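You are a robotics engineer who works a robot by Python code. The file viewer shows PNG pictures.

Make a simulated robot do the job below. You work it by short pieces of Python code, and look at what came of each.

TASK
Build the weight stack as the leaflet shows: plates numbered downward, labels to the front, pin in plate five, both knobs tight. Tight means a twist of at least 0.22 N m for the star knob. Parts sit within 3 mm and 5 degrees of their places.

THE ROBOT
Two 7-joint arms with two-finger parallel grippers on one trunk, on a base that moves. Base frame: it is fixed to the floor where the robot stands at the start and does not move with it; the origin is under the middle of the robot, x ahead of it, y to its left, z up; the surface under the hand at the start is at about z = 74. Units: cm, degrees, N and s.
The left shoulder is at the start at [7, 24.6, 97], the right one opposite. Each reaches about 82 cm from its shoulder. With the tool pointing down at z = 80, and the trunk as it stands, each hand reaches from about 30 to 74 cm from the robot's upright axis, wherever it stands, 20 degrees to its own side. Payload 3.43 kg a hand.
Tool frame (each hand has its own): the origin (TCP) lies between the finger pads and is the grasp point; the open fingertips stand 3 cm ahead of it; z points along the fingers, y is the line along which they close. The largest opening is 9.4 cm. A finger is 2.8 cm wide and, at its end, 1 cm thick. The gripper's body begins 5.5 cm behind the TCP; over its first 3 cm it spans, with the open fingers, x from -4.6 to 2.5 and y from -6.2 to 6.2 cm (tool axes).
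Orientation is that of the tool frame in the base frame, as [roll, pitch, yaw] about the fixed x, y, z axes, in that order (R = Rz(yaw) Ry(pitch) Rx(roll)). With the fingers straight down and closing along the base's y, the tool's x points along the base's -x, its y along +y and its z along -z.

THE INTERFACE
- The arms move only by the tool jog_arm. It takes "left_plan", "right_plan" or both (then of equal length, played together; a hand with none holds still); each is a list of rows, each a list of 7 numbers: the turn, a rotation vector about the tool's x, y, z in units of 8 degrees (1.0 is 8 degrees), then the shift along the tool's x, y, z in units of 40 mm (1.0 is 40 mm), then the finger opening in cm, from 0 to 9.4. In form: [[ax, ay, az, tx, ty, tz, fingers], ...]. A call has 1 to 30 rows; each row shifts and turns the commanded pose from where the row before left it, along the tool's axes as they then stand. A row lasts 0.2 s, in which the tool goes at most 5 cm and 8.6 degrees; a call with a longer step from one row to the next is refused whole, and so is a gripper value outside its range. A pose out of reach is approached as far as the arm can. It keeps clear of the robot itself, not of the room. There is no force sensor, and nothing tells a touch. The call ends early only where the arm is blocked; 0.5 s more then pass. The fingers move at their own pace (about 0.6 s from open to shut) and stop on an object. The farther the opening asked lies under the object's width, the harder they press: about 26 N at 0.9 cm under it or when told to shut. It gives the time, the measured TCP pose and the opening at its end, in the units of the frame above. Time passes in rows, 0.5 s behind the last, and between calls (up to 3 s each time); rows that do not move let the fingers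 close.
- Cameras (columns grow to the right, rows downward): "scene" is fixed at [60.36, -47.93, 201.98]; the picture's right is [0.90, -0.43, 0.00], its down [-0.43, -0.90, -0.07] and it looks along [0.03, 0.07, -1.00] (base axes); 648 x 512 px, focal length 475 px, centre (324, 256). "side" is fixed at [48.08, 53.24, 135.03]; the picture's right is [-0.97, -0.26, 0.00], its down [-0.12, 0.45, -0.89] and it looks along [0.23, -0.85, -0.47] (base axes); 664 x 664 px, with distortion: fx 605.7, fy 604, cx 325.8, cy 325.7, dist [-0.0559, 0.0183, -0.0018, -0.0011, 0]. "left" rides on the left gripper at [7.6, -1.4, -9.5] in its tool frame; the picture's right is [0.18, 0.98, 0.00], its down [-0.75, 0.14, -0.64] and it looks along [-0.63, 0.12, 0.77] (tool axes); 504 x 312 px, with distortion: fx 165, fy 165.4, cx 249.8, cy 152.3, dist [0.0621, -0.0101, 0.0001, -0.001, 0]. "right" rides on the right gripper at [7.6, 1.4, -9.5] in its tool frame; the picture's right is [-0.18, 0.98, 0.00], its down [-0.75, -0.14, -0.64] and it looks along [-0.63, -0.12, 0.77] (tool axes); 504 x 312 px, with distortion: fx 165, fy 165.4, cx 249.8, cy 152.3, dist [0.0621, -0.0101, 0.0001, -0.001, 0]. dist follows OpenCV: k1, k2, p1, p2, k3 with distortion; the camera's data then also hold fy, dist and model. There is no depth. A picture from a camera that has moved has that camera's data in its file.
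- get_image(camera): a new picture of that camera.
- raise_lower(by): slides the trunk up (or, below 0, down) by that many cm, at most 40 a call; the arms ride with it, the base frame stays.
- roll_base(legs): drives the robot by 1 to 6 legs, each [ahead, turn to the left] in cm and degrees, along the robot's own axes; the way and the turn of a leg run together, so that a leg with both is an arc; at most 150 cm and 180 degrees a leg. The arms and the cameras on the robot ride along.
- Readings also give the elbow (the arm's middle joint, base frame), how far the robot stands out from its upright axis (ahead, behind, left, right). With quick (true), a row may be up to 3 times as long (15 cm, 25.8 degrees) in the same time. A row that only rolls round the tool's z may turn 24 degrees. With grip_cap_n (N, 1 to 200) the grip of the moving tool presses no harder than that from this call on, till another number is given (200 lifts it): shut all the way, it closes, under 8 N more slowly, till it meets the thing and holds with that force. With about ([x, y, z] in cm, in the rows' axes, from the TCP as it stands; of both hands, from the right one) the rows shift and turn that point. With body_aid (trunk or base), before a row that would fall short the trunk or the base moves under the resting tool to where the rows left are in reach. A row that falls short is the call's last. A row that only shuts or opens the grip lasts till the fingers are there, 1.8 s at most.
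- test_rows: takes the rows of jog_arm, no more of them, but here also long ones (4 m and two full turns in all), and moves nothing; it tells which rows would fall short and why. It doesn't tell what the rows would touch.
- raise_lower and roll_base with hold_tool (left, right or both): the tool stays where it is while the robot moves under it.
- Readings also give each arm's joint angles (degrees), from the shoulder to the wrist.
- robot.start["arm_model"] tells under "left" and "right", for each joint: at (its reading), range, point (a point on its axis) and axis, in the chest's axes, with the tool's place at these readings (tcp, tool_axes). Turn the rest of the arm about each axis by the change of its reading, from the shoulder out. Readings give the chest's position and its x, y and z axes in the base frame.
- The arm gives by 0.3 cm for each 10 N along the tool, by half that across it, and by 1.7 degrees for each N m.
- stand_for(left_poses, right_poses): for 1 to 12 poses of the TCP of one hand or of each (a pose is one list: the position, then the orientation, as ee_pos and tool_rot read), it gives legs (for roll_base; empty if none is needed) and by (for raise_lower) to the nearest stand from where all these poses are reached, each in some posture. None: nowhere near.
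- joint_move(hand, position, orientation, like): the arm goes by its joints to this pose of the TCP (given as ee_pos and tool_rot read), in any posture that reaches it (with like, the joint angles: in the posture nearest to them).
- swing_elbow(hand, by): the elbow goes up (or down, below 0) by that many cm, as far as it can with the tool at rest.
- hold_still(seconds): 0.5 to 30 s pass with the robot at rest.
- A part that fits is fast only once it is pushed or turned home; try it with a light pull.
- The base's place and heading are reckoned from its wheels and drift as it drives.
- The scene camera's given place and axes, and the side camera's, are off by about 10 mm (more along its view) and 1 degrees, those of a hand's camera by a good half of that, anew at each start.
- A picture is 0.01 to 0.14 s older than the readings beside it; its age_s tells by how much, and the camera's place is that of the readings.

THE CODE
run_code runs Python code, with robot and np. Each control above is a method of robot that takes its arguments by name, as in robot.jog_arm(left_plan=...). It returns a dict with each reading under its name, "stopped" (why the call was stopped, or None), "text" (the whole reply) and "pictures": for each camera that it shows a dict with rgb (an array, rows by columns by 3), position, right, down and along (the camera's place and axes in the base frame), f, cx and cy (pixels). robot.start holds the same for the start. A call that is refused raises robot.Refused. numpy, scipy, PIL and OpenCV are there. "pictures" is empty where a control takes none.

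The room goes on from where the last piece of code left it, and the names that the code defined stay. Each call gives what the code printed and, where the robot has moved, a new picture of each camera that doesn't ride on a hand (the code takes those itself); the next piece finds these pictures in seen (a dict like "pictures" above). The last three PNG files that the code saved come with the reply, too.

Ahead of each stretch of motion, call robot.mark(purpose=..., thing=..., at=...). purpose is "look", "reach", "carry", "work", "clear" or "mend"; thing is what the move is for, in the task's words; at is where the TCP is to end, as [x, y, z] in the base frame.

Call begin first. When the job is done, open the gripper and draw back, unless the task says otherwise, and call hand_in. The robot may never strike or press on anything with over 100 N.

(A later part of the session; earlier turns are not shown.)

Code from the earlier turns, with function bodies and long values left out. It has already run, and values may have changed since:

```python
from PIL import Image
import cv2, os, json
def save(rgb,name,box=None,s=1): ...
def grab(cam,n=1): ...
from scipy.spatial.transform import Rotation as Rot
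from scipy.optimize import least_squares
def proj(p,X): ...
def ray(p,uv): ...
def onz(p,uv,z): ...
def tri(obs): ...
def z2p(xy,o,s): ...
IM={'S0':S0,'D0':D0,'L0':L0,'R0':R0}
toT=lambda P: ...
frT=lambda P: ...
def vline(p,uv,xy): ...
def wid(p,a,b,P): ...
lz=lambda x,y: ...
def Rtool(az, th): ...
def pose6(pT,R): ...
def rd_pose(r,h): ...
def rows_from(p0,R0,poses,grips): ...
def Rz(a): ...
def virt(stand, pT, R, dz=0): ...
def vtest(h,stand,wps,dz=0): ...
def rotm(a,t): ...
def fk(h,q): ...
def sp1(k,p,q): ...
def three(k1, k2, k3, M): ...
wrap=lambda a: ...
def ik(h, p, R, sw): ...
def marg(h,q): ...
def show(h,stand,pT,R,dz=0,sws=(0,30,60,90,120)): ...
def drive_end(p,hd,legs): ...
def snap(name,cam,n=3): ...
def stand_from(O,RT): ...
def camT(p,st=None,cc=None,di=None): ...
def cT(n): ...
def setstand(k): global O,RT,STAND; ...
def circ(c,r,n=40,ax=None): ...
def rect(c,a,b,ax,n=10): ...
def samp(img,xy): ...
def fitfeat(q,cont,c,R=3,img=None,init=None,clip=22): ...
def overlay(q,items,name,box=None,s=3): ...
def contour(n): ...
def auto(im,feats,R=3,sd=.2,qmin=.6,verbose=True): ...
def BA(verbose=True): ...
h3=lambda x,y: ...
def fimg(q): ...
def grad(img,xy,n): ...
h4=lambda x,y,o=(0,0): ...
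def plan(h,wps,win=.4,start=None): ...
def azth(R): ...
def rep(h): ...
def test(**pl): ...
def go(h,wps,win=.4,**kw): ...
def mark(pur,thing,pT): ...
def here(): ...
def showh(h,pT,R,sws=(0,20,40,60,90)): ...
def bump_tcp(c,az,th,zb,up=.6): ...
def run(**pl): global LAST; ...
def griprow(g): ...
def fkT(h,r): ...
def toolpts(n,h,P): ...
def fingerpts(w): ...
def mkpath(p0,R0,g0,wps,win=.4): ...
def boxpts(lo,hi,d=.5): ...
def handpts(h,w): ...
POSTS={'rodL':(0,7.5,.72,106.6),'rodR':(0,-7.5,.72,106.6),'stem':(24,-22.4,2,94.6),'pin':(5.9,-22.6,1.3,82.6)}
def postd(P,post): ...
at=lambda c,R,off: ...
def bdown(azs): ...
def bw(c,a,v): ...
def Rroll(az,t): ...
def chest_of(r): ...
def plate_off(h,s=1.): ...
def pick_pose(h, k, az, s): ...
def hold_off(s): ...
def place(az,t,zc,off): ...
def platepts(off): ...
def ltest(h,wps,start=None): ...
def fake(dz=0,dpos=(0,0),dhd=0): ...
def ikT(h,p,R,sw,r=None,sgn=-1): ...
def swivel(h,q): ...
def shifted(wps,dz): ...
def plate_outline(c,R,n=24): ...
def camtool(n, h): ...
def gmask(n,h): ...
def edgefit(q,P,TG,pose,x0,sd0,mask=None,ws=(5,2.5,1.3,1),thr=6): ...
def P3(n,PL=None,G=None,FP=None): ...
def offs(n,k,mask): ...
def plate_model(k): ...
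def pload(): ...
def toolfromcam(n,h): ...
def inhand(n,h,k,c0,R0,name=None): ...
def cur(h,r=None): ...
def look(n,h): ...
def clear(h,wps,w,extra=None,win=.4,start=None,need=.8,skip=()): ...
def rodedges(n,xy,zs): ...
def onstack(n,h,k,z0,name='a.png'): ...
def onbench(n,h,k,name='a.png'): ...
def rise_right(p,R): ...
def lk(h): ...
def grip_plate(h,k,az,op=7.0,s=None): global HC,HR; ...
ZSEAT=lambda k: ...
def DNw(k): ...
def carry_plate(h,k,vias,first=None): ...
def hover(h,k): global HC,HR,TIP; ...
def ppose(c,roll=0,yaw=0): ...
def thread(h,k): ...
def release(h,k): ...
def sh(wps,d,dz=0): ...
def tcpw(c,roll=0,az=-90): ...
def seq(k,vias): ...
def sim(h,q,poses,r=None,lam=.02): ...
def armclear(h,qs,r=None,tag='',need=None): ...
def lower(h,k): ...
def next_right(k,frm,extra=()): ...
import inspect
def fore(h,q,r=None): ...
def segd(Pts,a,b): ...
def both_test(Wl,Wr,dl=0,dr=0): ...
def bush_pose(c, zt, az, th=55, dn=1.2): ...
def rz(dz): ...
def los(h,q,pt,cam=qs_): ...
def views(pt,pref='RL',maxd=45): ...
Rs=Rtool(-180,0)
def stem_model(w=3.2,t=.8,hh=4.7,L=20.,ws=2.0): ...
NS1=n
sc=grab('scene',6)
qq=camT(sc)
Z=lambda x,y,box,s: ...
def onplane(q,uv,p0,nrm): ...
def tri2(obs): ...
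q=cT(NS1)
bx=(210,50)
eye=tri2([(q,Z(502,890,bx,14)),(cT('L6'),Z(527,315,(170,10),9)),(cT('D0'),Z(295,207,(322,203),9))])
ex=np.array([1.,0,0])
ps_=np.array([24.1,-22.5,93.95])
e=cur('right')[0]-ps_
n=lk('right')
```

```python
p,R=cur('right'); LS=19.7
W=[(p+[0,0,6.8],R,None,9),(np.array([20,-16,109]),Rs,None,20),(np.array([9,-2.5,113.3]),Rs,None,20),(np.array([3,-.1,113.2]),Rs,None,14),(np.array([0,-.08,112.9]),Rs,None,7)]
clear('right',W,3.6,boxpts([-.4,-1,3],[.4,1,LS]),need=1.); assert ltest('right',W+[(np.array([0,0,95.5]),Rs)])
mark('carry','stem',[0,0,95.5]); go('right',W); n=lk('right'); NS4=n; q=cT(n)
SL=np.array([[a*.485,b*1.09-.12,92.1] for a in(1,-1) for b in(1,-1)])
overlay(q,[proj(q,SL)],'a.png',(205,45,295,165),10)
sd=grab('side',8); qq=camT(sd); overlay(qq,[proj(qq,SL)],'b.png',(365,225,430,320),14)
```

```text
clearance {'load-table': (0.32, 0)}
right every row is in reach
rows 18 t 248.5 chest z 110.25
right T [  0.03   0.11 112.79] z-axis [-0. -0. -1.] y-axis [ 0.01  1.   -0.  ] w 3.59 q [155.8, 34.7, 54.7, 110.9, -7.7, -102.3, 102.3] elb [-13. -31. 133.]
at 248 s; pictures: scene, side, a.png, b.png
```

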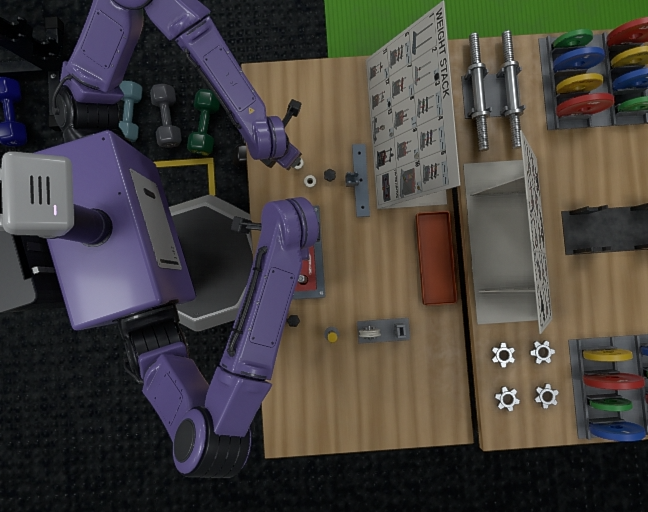

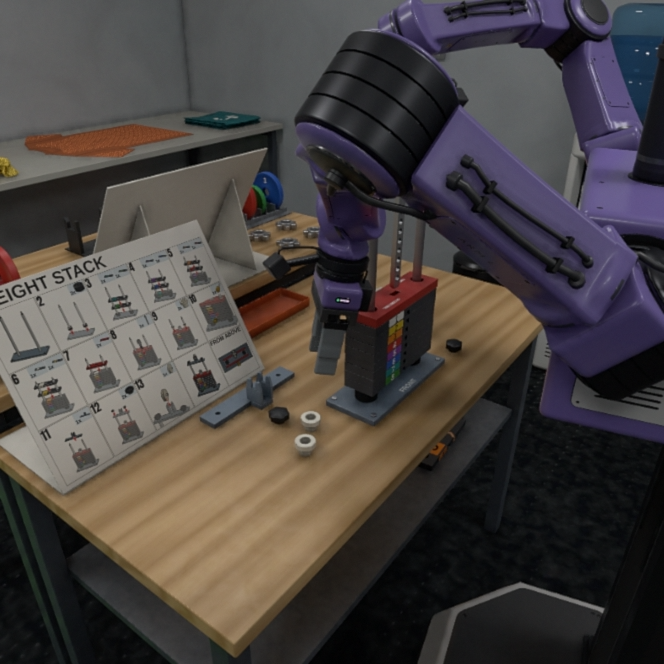

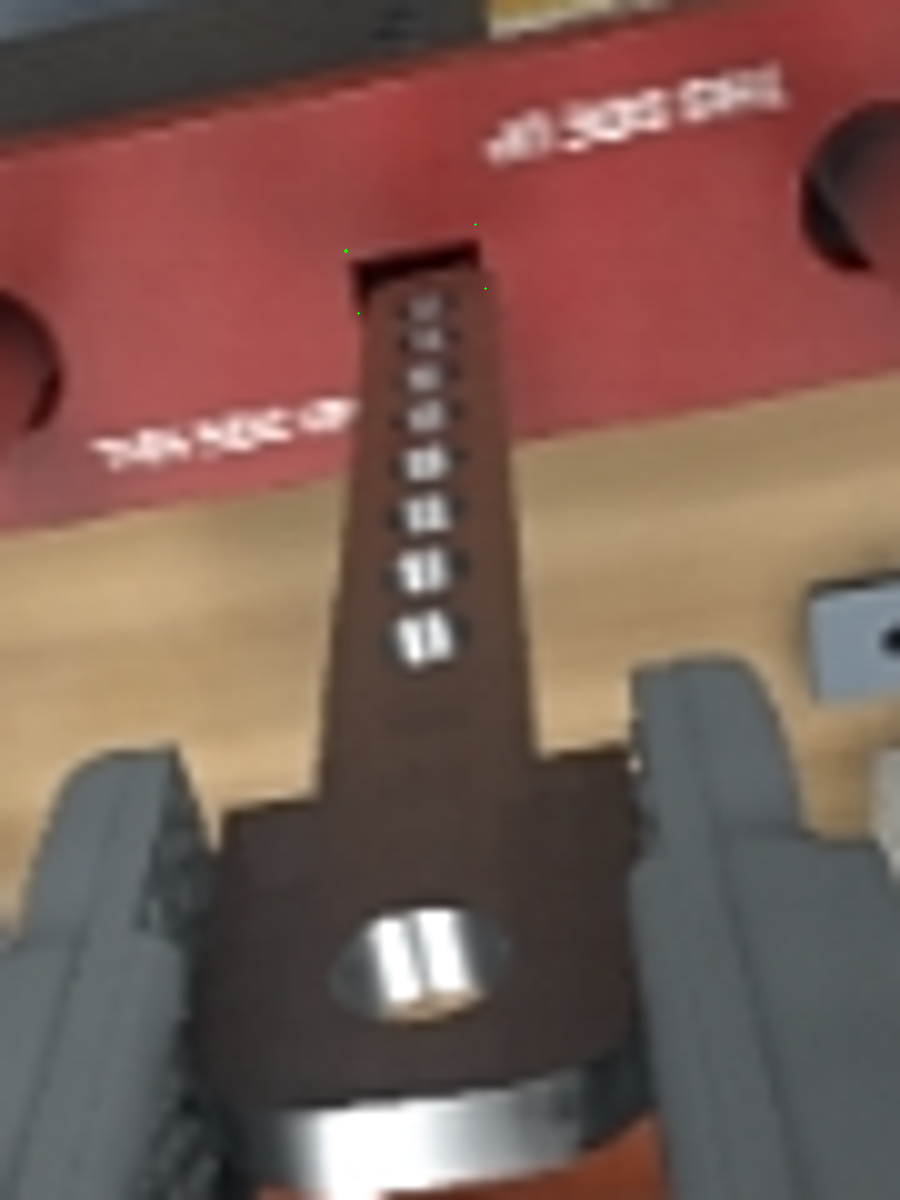

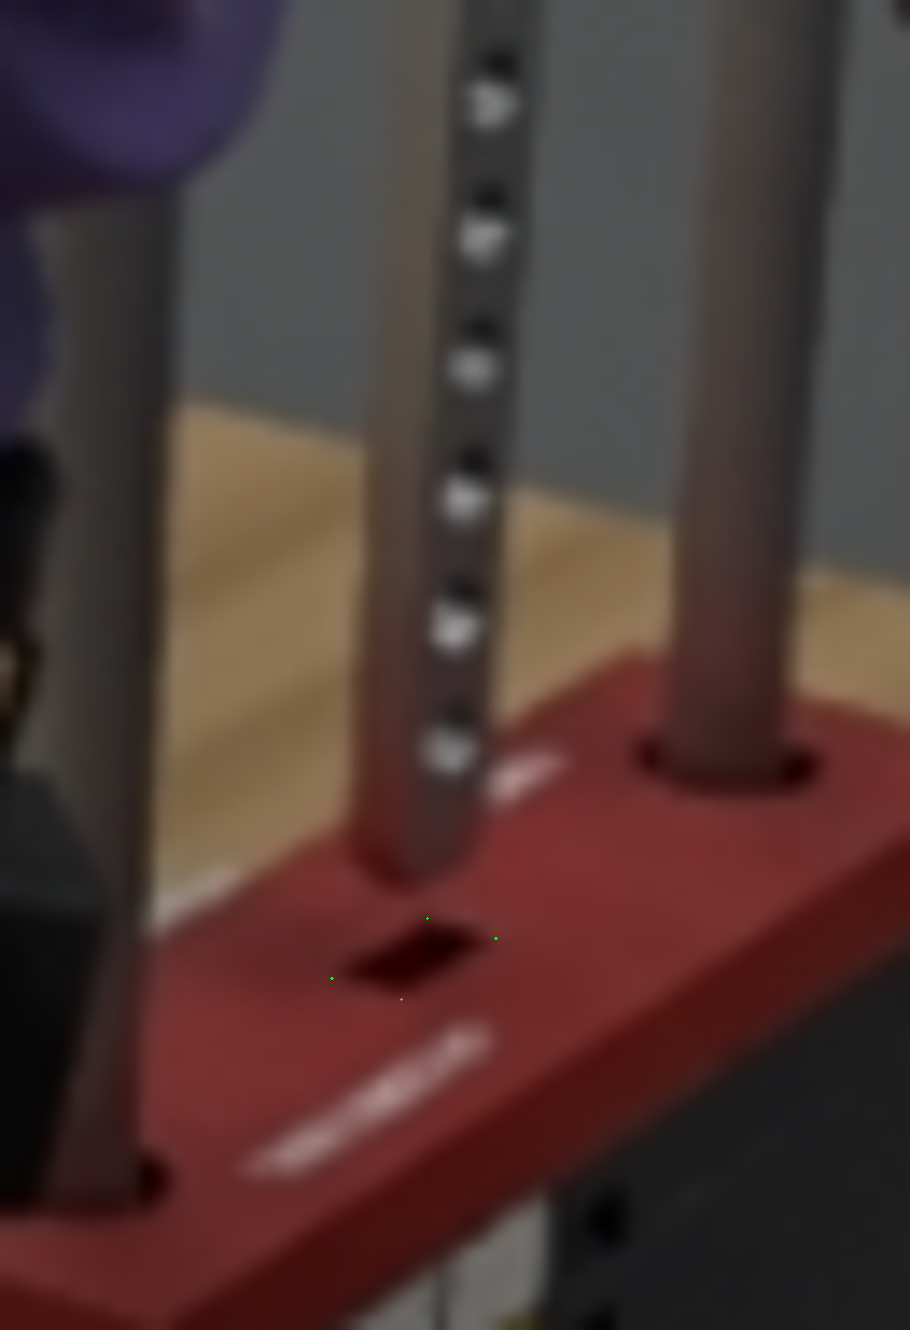

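```python
def segs(L):
    P=[];TG=[]
    for a,b,n in L:
        a,b=np.array(a,float),np.array(b,float); P.extend(np.linspace(a,b,n)); TG.extend([(b-a)/np.linalg.norm(b-a)]*n)
    return np.array(P),np.array(TG)
def cat(*ms): return np.vstack([m[0] for m in ms]),np.vstack([m[1] for m in ms])
AXU=np.array([[0,0,1],[1,0,0],[0,1,0.]])
def reg(n,h,model,c0,name=None,sd=(.4,.4,.15,.35,.35,.35),ws=(3,2,1.2,1),mask=None):
    # corrects a hand picture's camera pose by the edges of a known thing
    q=dict(cT(n)); o=q['position'].copy(); P,TG=model; m=gmask(n,h)
    if mask is not None: m=m|mask
    def pose(x):
        Rd=Rot.from_rotvec(np.radians(x[3:])).as_matrix(); return o+x[:3]+Rd@(np.array(c0)-o),Rd
    x,c,R,e,st=edgefit(q,P,TG,pose,np.zeros(6),np.array([.1,.1,.1,.3,.3,.3]) if sd is None else np.array(sd),m,ws=ws)
    q['position']=o-R.T@x[:3]
    for k in('right','down','along'): q[k]=R.T@q[k]
    print('reg',x,st)
    if name: overlay(q,[e],name)
    return q
def hull_mask(q,pts,d=3):
    m=np.zeros(q['rgb'].shape[:2],np.uint8); cv2.fillConvexPoly(m,cv2.convexHull(np.round(proj(q,pts)).astype(np.int32)),1); return cv2.dilate(m,np.ones((d,d)))>0
REDC=np.array([0.02,-.13,92.1]); p,R=cur('right'); shz=p[2]-3.4
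redm=cat(segs([([-2.9,-9.5,0],[-2.9,9.5,0],30),([2.9,-9.5,0],[2.9,9.5,0],30),([-2.6,10,0],[2.6,10,0],10),([-2.6,-10,0],[2.6,-10,0],10),([-.485,-.8,0],[-.485,.8,0],8)]))
q0=cT(NS4); mk=hull_mask(q0,boxpts([-.4,-1,shz-15.2],[.4,1,shz]))|hull_mask(q0,boxpts([-.8,6.7,92.1],[.8,8.3,104]),5)|hull_mask(q0,boxpts([-.8,-8.3,92.1],[.8,-6.7,104]),5)
qh=reg(NS4,'right',redm,REDC,'c.png',sd=None,mask=mk)
def stemfit(qh,qs,x0,zlow=-14.8,zs=-7):
    mh=segs([([-.4,s,-.6],[-.4,s,zlow],30) for s in(1,-1)]+[([-.4,s*1.15,0],[-.4,s*1.5,0],4) for s in(1,-1)]); mh=cat(mh,circ(np.array([-.4,0,2.65]),.68,16,AXU))
    ms=segs([([.4,1,zs],[.4,1,zlow],25),([-.4,-1,zs],[-.4,-1,zlow],25)])
    pose=lambda x:(x[:3],Rot.from_rotvec(np.radians(x[3:])).as_matrix()); x=np.array(x0,float); sd0=np.array([.3,.3,.2,1.5,1.5,1])
    for w in(2.5,1.5,1):
        E=[]
        for q,(P,TG) in((qh,mh),(qs,ms)):
            img=fimg(q); c,R=pose(x); X=P@R.T+c; uv=proj(q,X); t=proj(q,X+.01*TG@R.T)-uv; nn=np.c_[t[:,1],-t[:,0]]; nn/=np.linalg.norm(nn,axis=1)[:,None]
            s=np.linspace(-w,w,41); gm=grad(img,uv[:,None]+s[None,:,None]*nn[:,None],nn[:,None]); k=gm.argmax(1); ok=(k>0)&(k<40)&(gm.max(1)>4); E.append((q,P[ok],(uv+s[k][:,None]*nn)[ok],nn[ok]))
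        f=lambda x:np.concatenate([((proj(q,P@pose(x)[1].T+x[:3])-e)*nn).sum(1)/.4 for q,P,e,nn in E]+[(x-x0)/sd0])
        x=least_squares(f,x,loss='cauchy').x
    c,R=pose(x); print('shoulder',c,'lean',x[3:],'tip',c+R@[0,0,-16.2],[len(e[1]) for e in E],np.median(abs(f(x)))*.4); return c,R,E
c,Rst,E=stemfit(qh,qq,[p[0],p[1],shz,0,0,0]); overlay(qh,[E[0][2],(proj(qh,SL),'cyan')],'a.png',(205,45,295,165),10); overlay(qq,[E[1][2]],'b.png',(365,225,430,320),14); print(p)
```

```text
reg [ 0.13  0.   -0.04  0.04 -0.15 -0.22] (58, 0.11)
shoulder [ -0.1    0.25 109.59] lean [-0.16  0.03  0.96] tip [-0.11  0.2  93.39] [82, 40] 0.14934052166021405
[  0.07   0.14 112.72]
at 248 s; pictures: c.png, a.png, b.png
```

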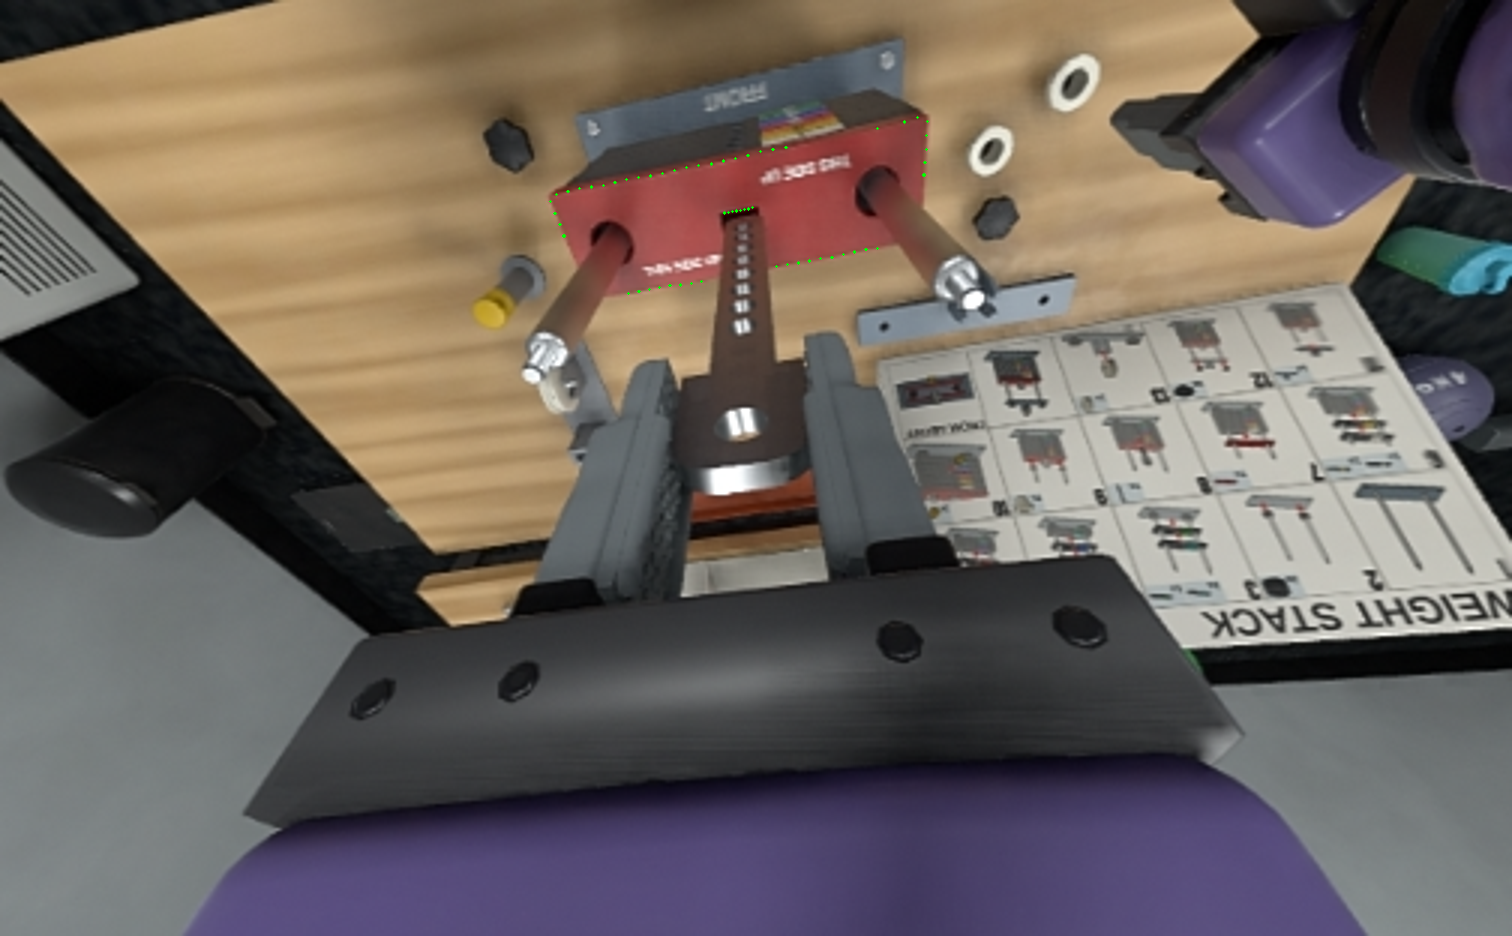

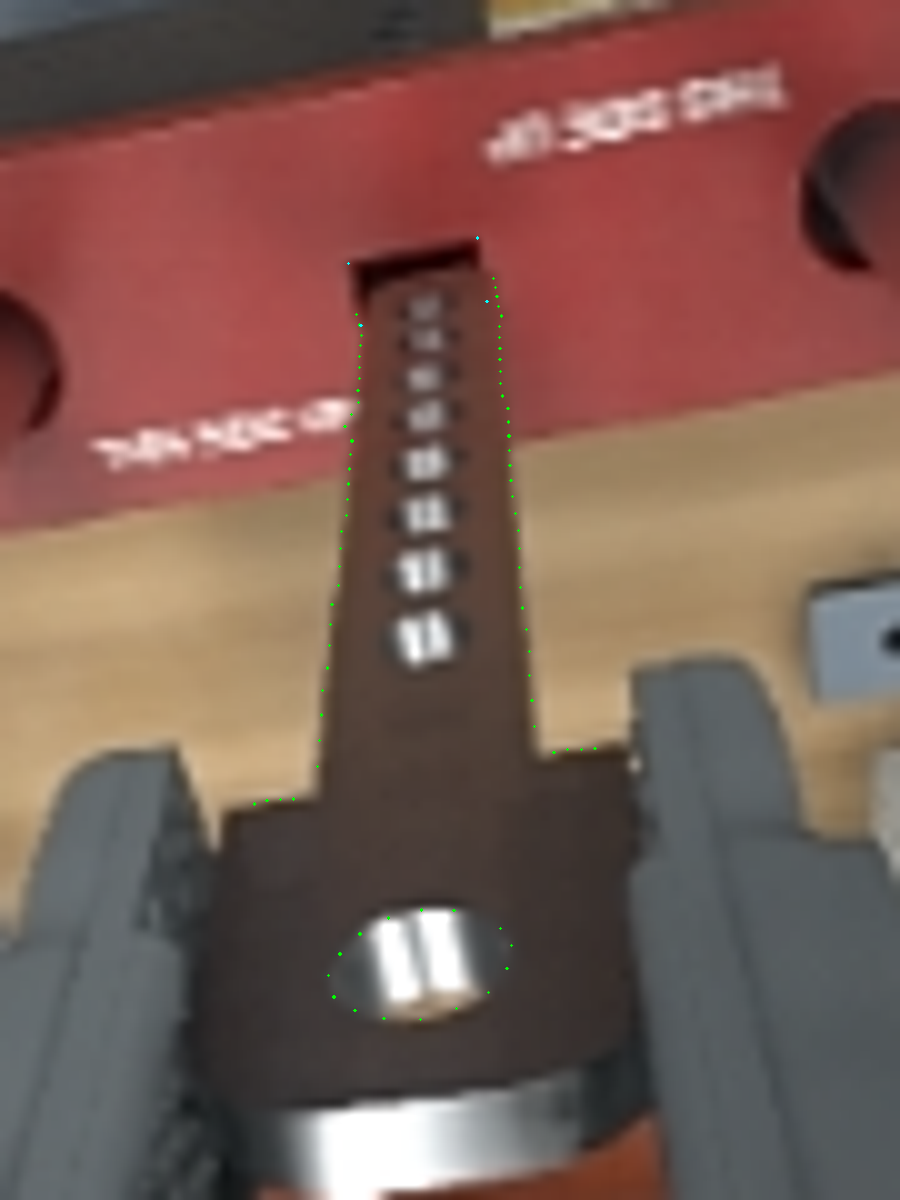

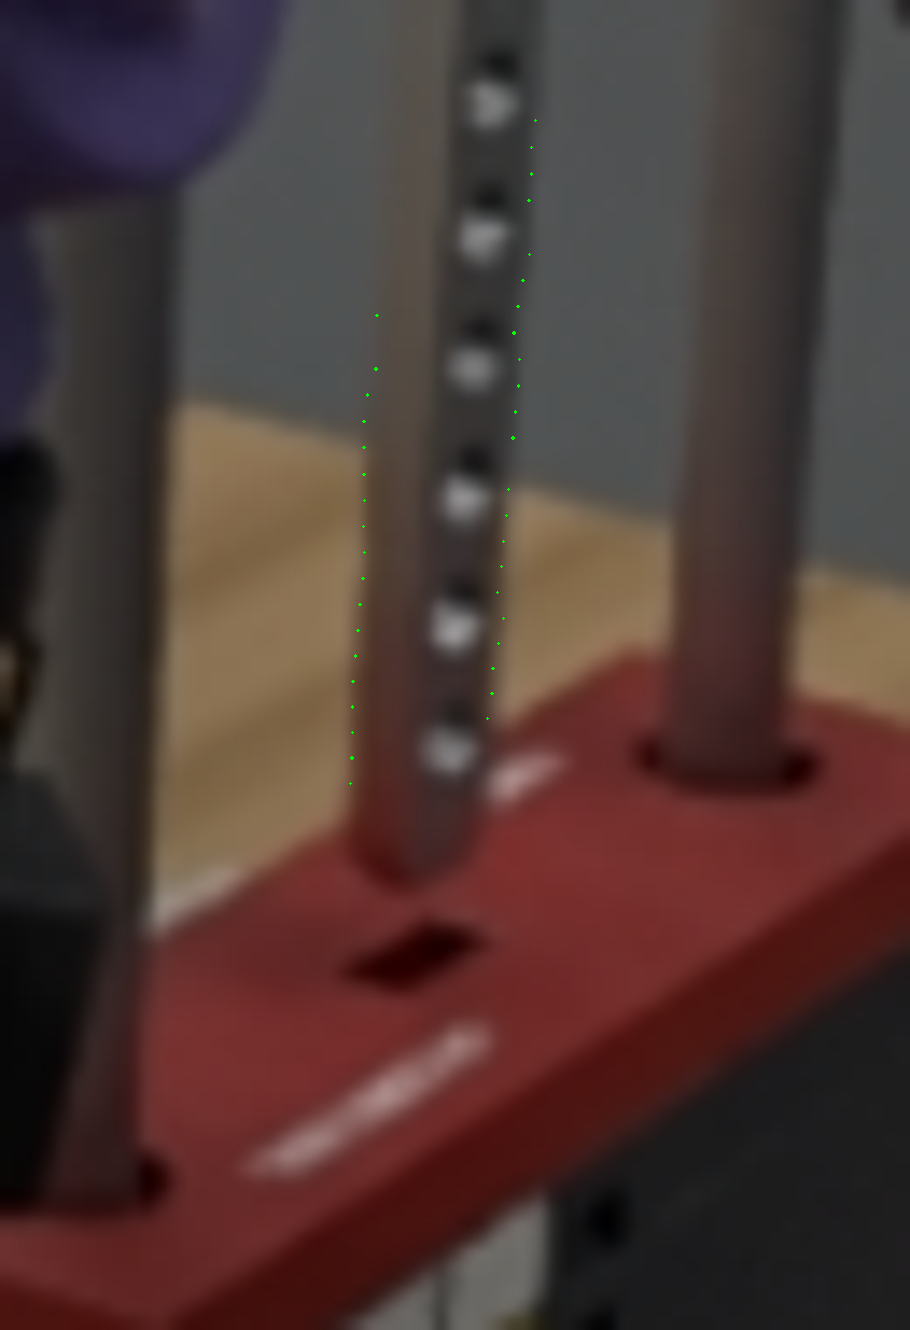

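```python
p,R=cur('right'); R1=Rz(-.6)@R; t=p+[.13,-.27,-4.6]
go('right',[(p+[.13,-.27,-.5],R1,None,2),(t,R1,None,4)]); print('err',cur('right')[0]-t)
n=lk('right'); NS5=n; save(cT(n)['rgb'],'a.png',(205,45,295,165),10); print('image change at head',np.abs(IM[n]['rgb'].astype(float)[115:160,230:268]-IM[NS4]['rgb'][115:160,230:268]).mean() if 'rgb' in IM[n] else IM[n].keys())
```

```text
rows 9 t 250.6 chest z 110.22
right T [  0.2   -0.29 108.3 ] z-axis [-0.    0.01 -1.  ] y-axis [0.01 1.   0.01] w 3.59 q [152.6, 36.8, 52.9, 116.3, -15.7, -94.7, 101.4] elb [-12. -32. 132.]
err [-0.01 -0.16  0.18]
image change at head 3.9208576998050684
at 251 s; pictures: scene, side, a.png
```

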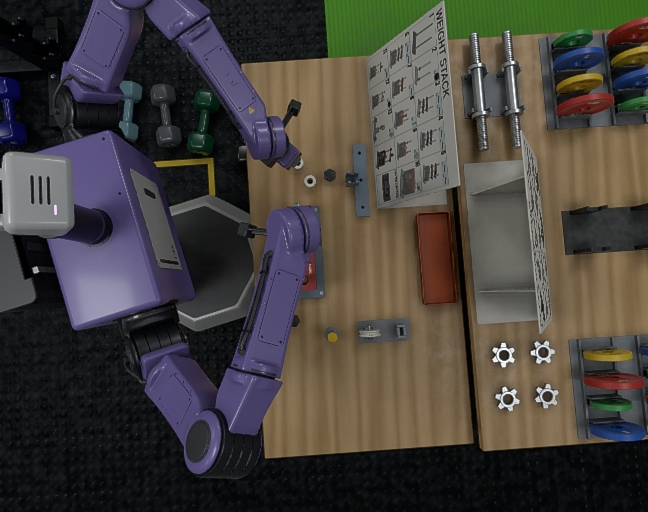

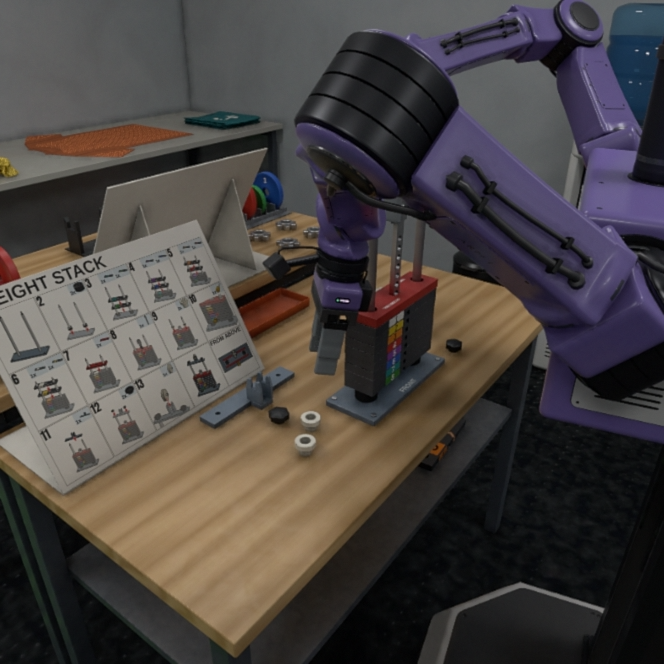

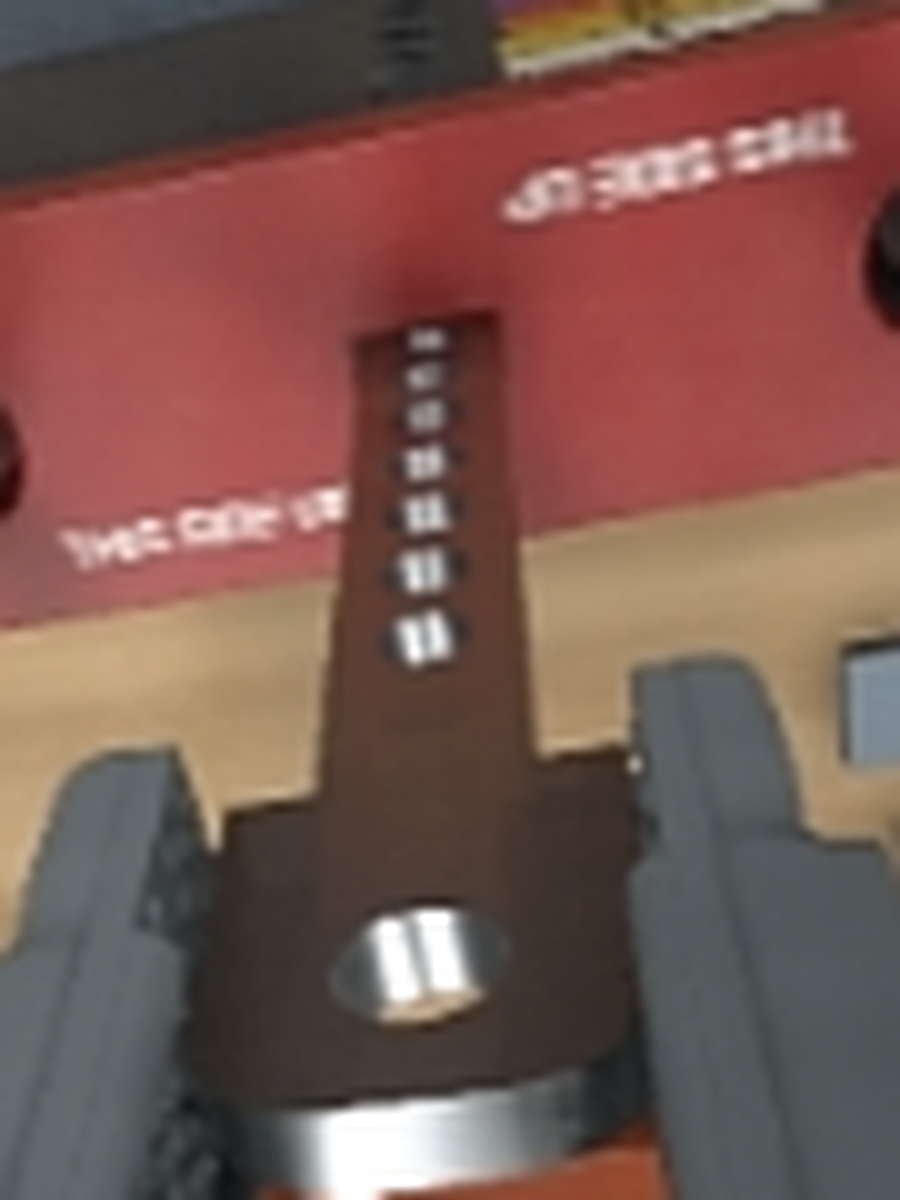

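```python
p,R=cur('right'); t=p+[0,.05,-6.5]
def slip(n0,n1,box):
    a=cv2.cvtColor(IM[n0]['rgb'],cv2.COLOR_RGB2GRAY)[box[1]:box[3],box[0]:box[2]].astype(np.float32); b=cv2.cvtColor(IM[n1]['rgb'],cv2.COLOR_RGB2GRAY).astype(np.float32)[box[1]-8:box[3]+8,box[0]-8:box[2]+8]
    m=cv2.matchTemplate(b,a,cv2.TM_CCOEFF_NORMED); k=np.unravel_index(m.argmax(),m.shape); return k[1]-8,k[0]-8,round(float(m.max()),2)
go('right',[(t,R1,None,6)]); e=cur('right')[0]-t; print('err',e); n=lk('right'); s=slip(NS4,n,(236,130,260,152)); print(s); assert abs(s[1])<1 and e[2]<.4
t=np.r_[t[:2],95.5]; go('right',[(t+[0,0,1],R1,None,6),(t,R1,None,2.5)]); e=cur('right')[0]-t; print('err',e); n=lk('right'); print(slip(NS4,n,(236,130,260,152))); save(cT(n)['rgb'],'a.png',(205,65,295,165),10)
sd=grab('side',6); save(sd['rgb'],'b.png',(355,225,440,330),12)
```

```text
rows 8 t 252.6 chest z 110.26
right T [  0.02  -0.37 101.73] z-axis [-0.    0.01 -1.  ] y-axis [0.01 1.   0.01] w 3.59 q [147.1, 36.8, 50.0, 121.8, -27.1, -84.0, 100.8] elb [-10. -31. 130.]
err [-0.19 -0.09  0.01]
(np.int64(0), np.int64(0), 0.99)
rows 9 t 254.6 chest z 110.26
right T [ 0.1  -0.16 95.56] z-axis [ 0.01 -0.   -1.  ] y-axis [ 0.01  1.   -0.  ] w 3.59 q [140.2, 35.7, 47.5, 124.7, -38.8, -75.2, 102.4] elb [ -7. -30. 128.]
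err [-0.11  0.13  0.06]
(np.int64(0), np.int64(0), 0.99)
at 255 s; pictures: scene, side, a.png, b.png
```

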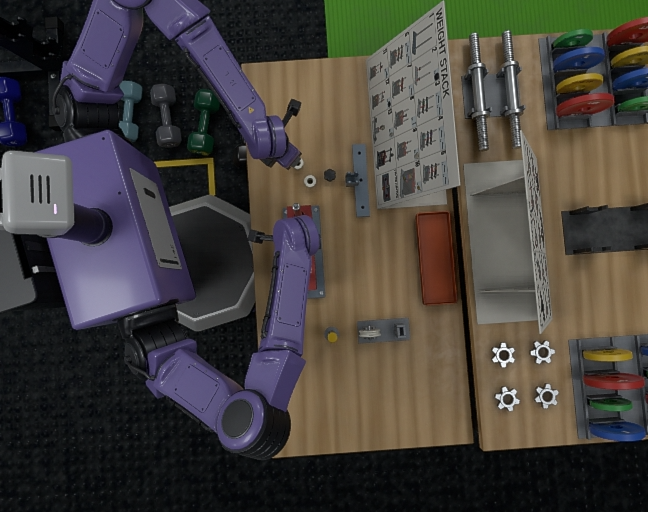

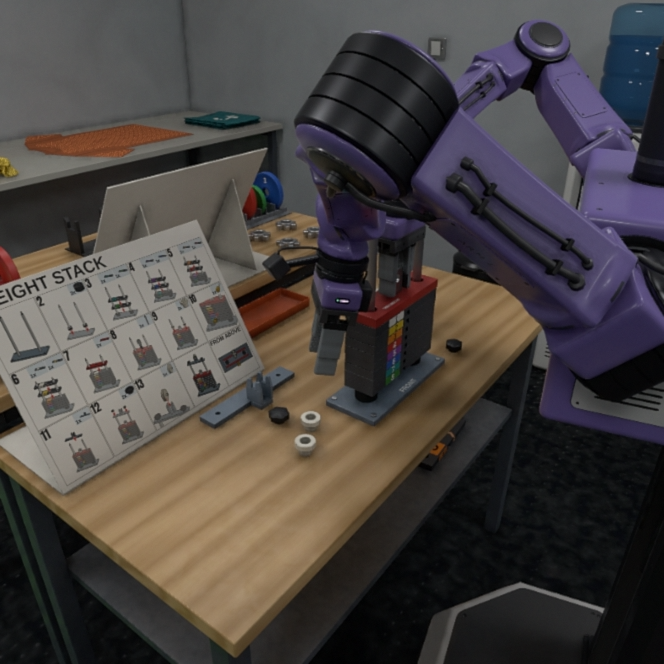

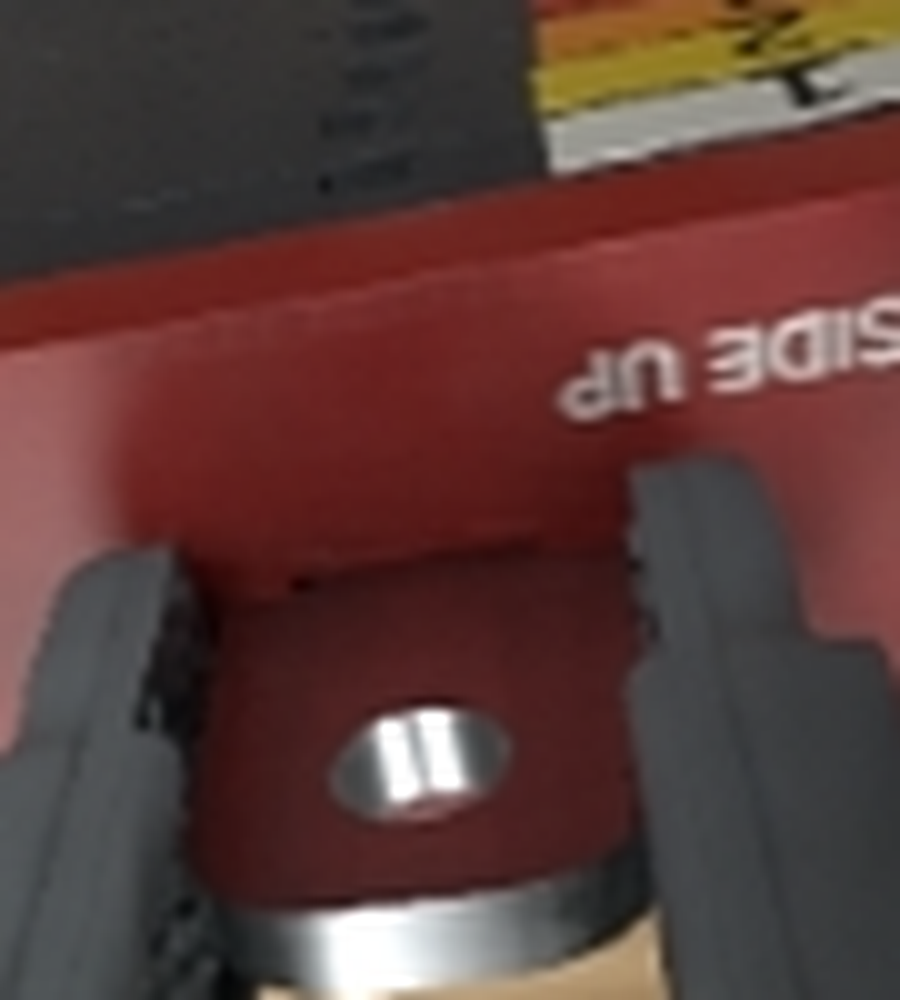

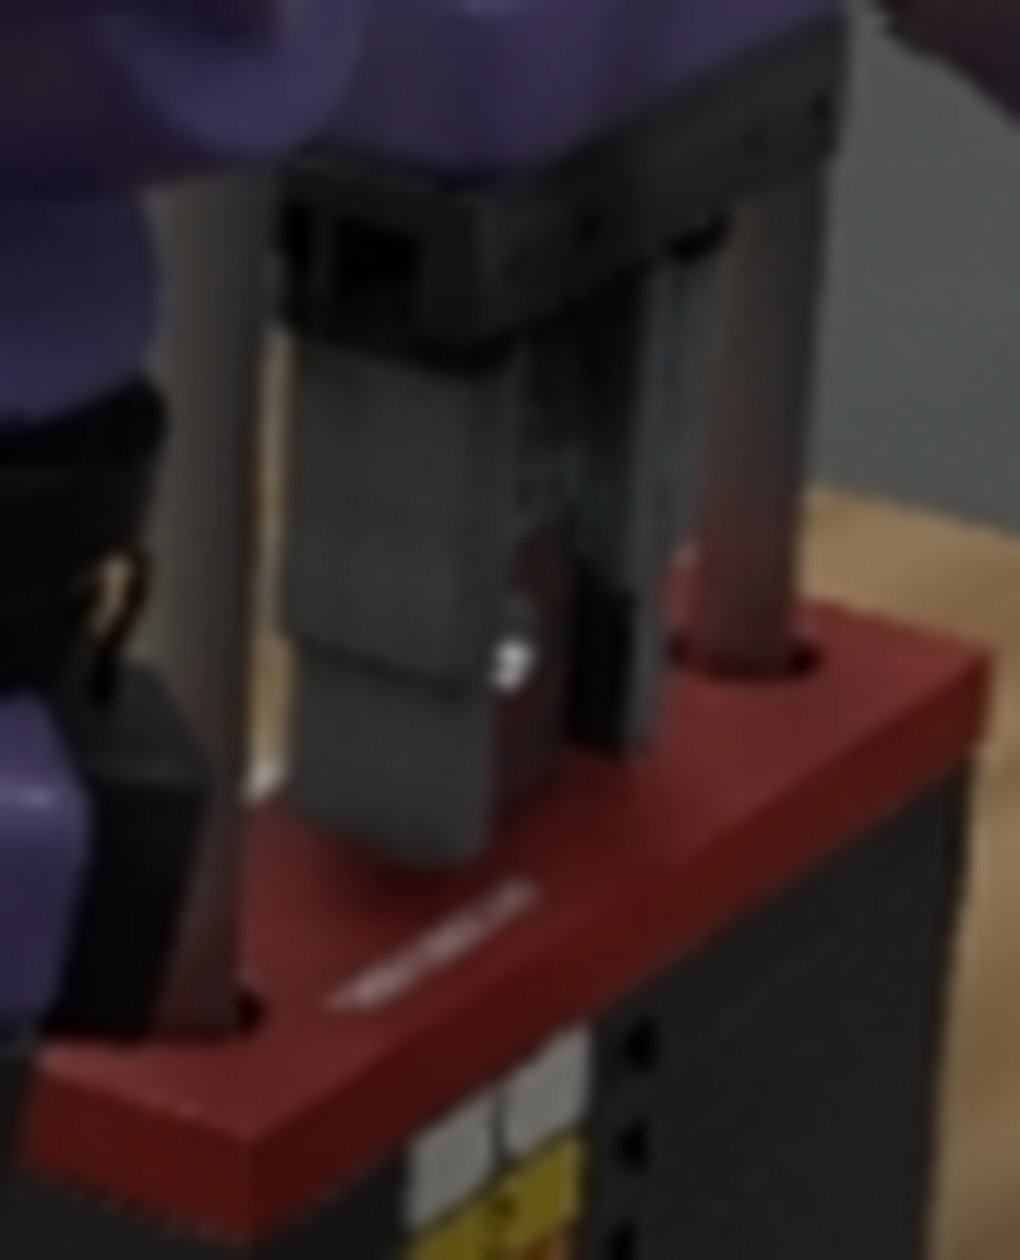

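```python
mark('clear','stem',cur('right')[0]+[0,0,6]); run(right=griprow(5.0)); n2=lk('right'); print(slip(NS4,n2,(236,130,260,152))); save(cT(n2)['rgb'],'a.png',(205,65,295,165),8)
POSTS['stem']=(0,-.1,1.85,96.4)
V=views([5.9,-22.5,81],maxd=36); [print(v) for v in V]
```

```text
rows 1 t 255.3 chest z 110.26
right T [ 0.03 -0.3  95.49] z-axis [ 0.01 -0.02 -1.  ] y-axis [ 0.01  1.   -0.02] w 4.97 q [140.1, 34.9, 47.2, 124.4, -38.5, -75.8, 102.6] elb [ -8. -30. 128.]
(np.int64(2), np.int64(1), 0.97)
('R0', 33.1, array([236., 175.]), array([-19., -25., 103.]))
('R43', 32.6, array([471., 239.]), array([ 26., -47.,  90.]))
('R44', 31.9, array([501., 269.]), array([ 26., -46.,  87.]))
at 255 s; pictures: scene, side, a.png
```

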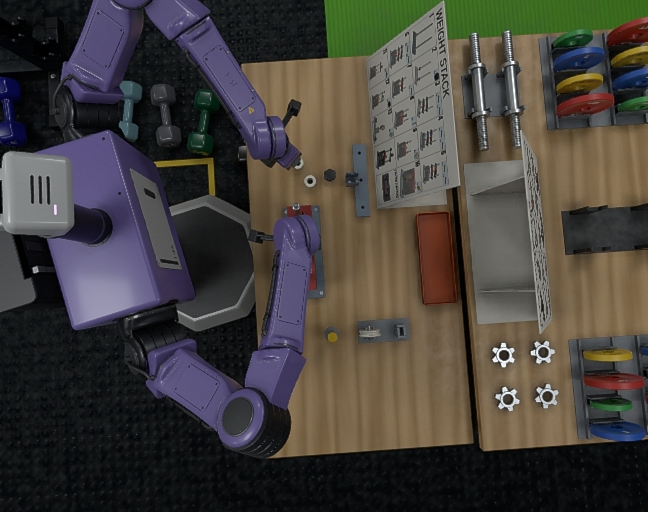

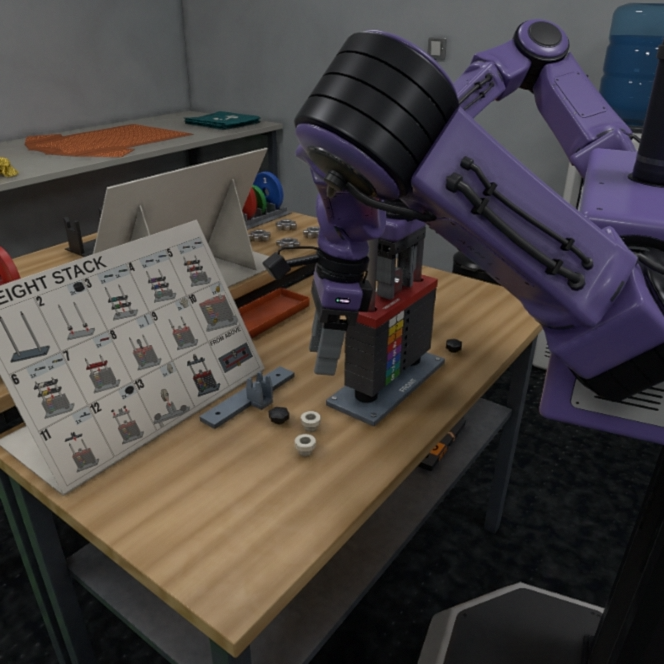

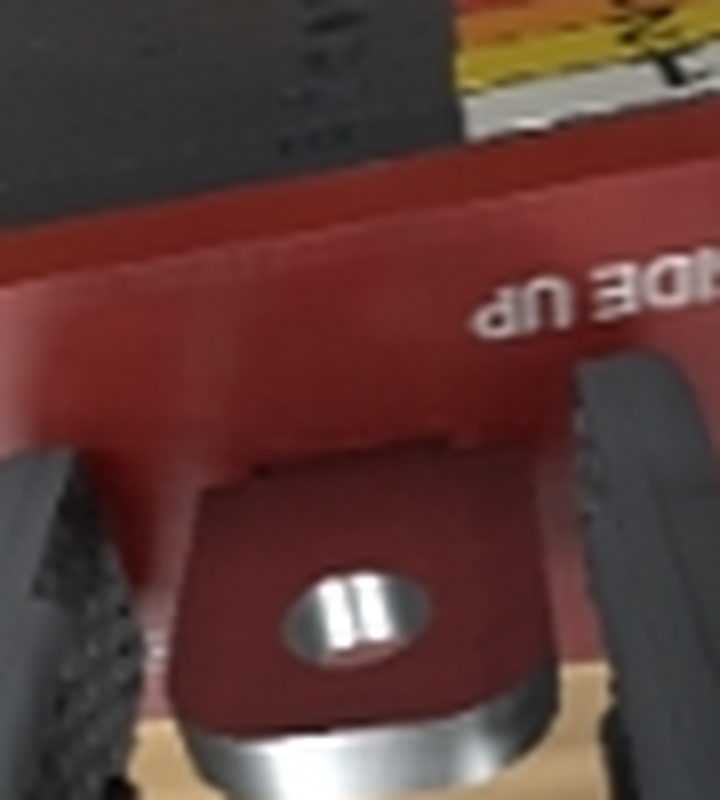

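```python
ims=[]
for nm in('R43','R0',NS4,'D0'):
    q=cT(nm); uv=proj(q,np.array([5.9,-22.5,79.]))[0]; b=(int(uv[0])-36,int(uv[1])-36,int(uv[0])+36,int(uv[1])+36)
    overlay(q,[(proj(q,np.array([[5.9,-22.51,z] for z in np.arange(74,83.1,1)])),'red')],'t.png',b,10); ims.append(np.array(Image.open('t.png')))
Image.fromarray(np.vstack([np.hstack(ims[:2]),np.hstack(ims[2:])])).save('a.png')
```

```text
at 255 s; pictures: t.png, a.png
```

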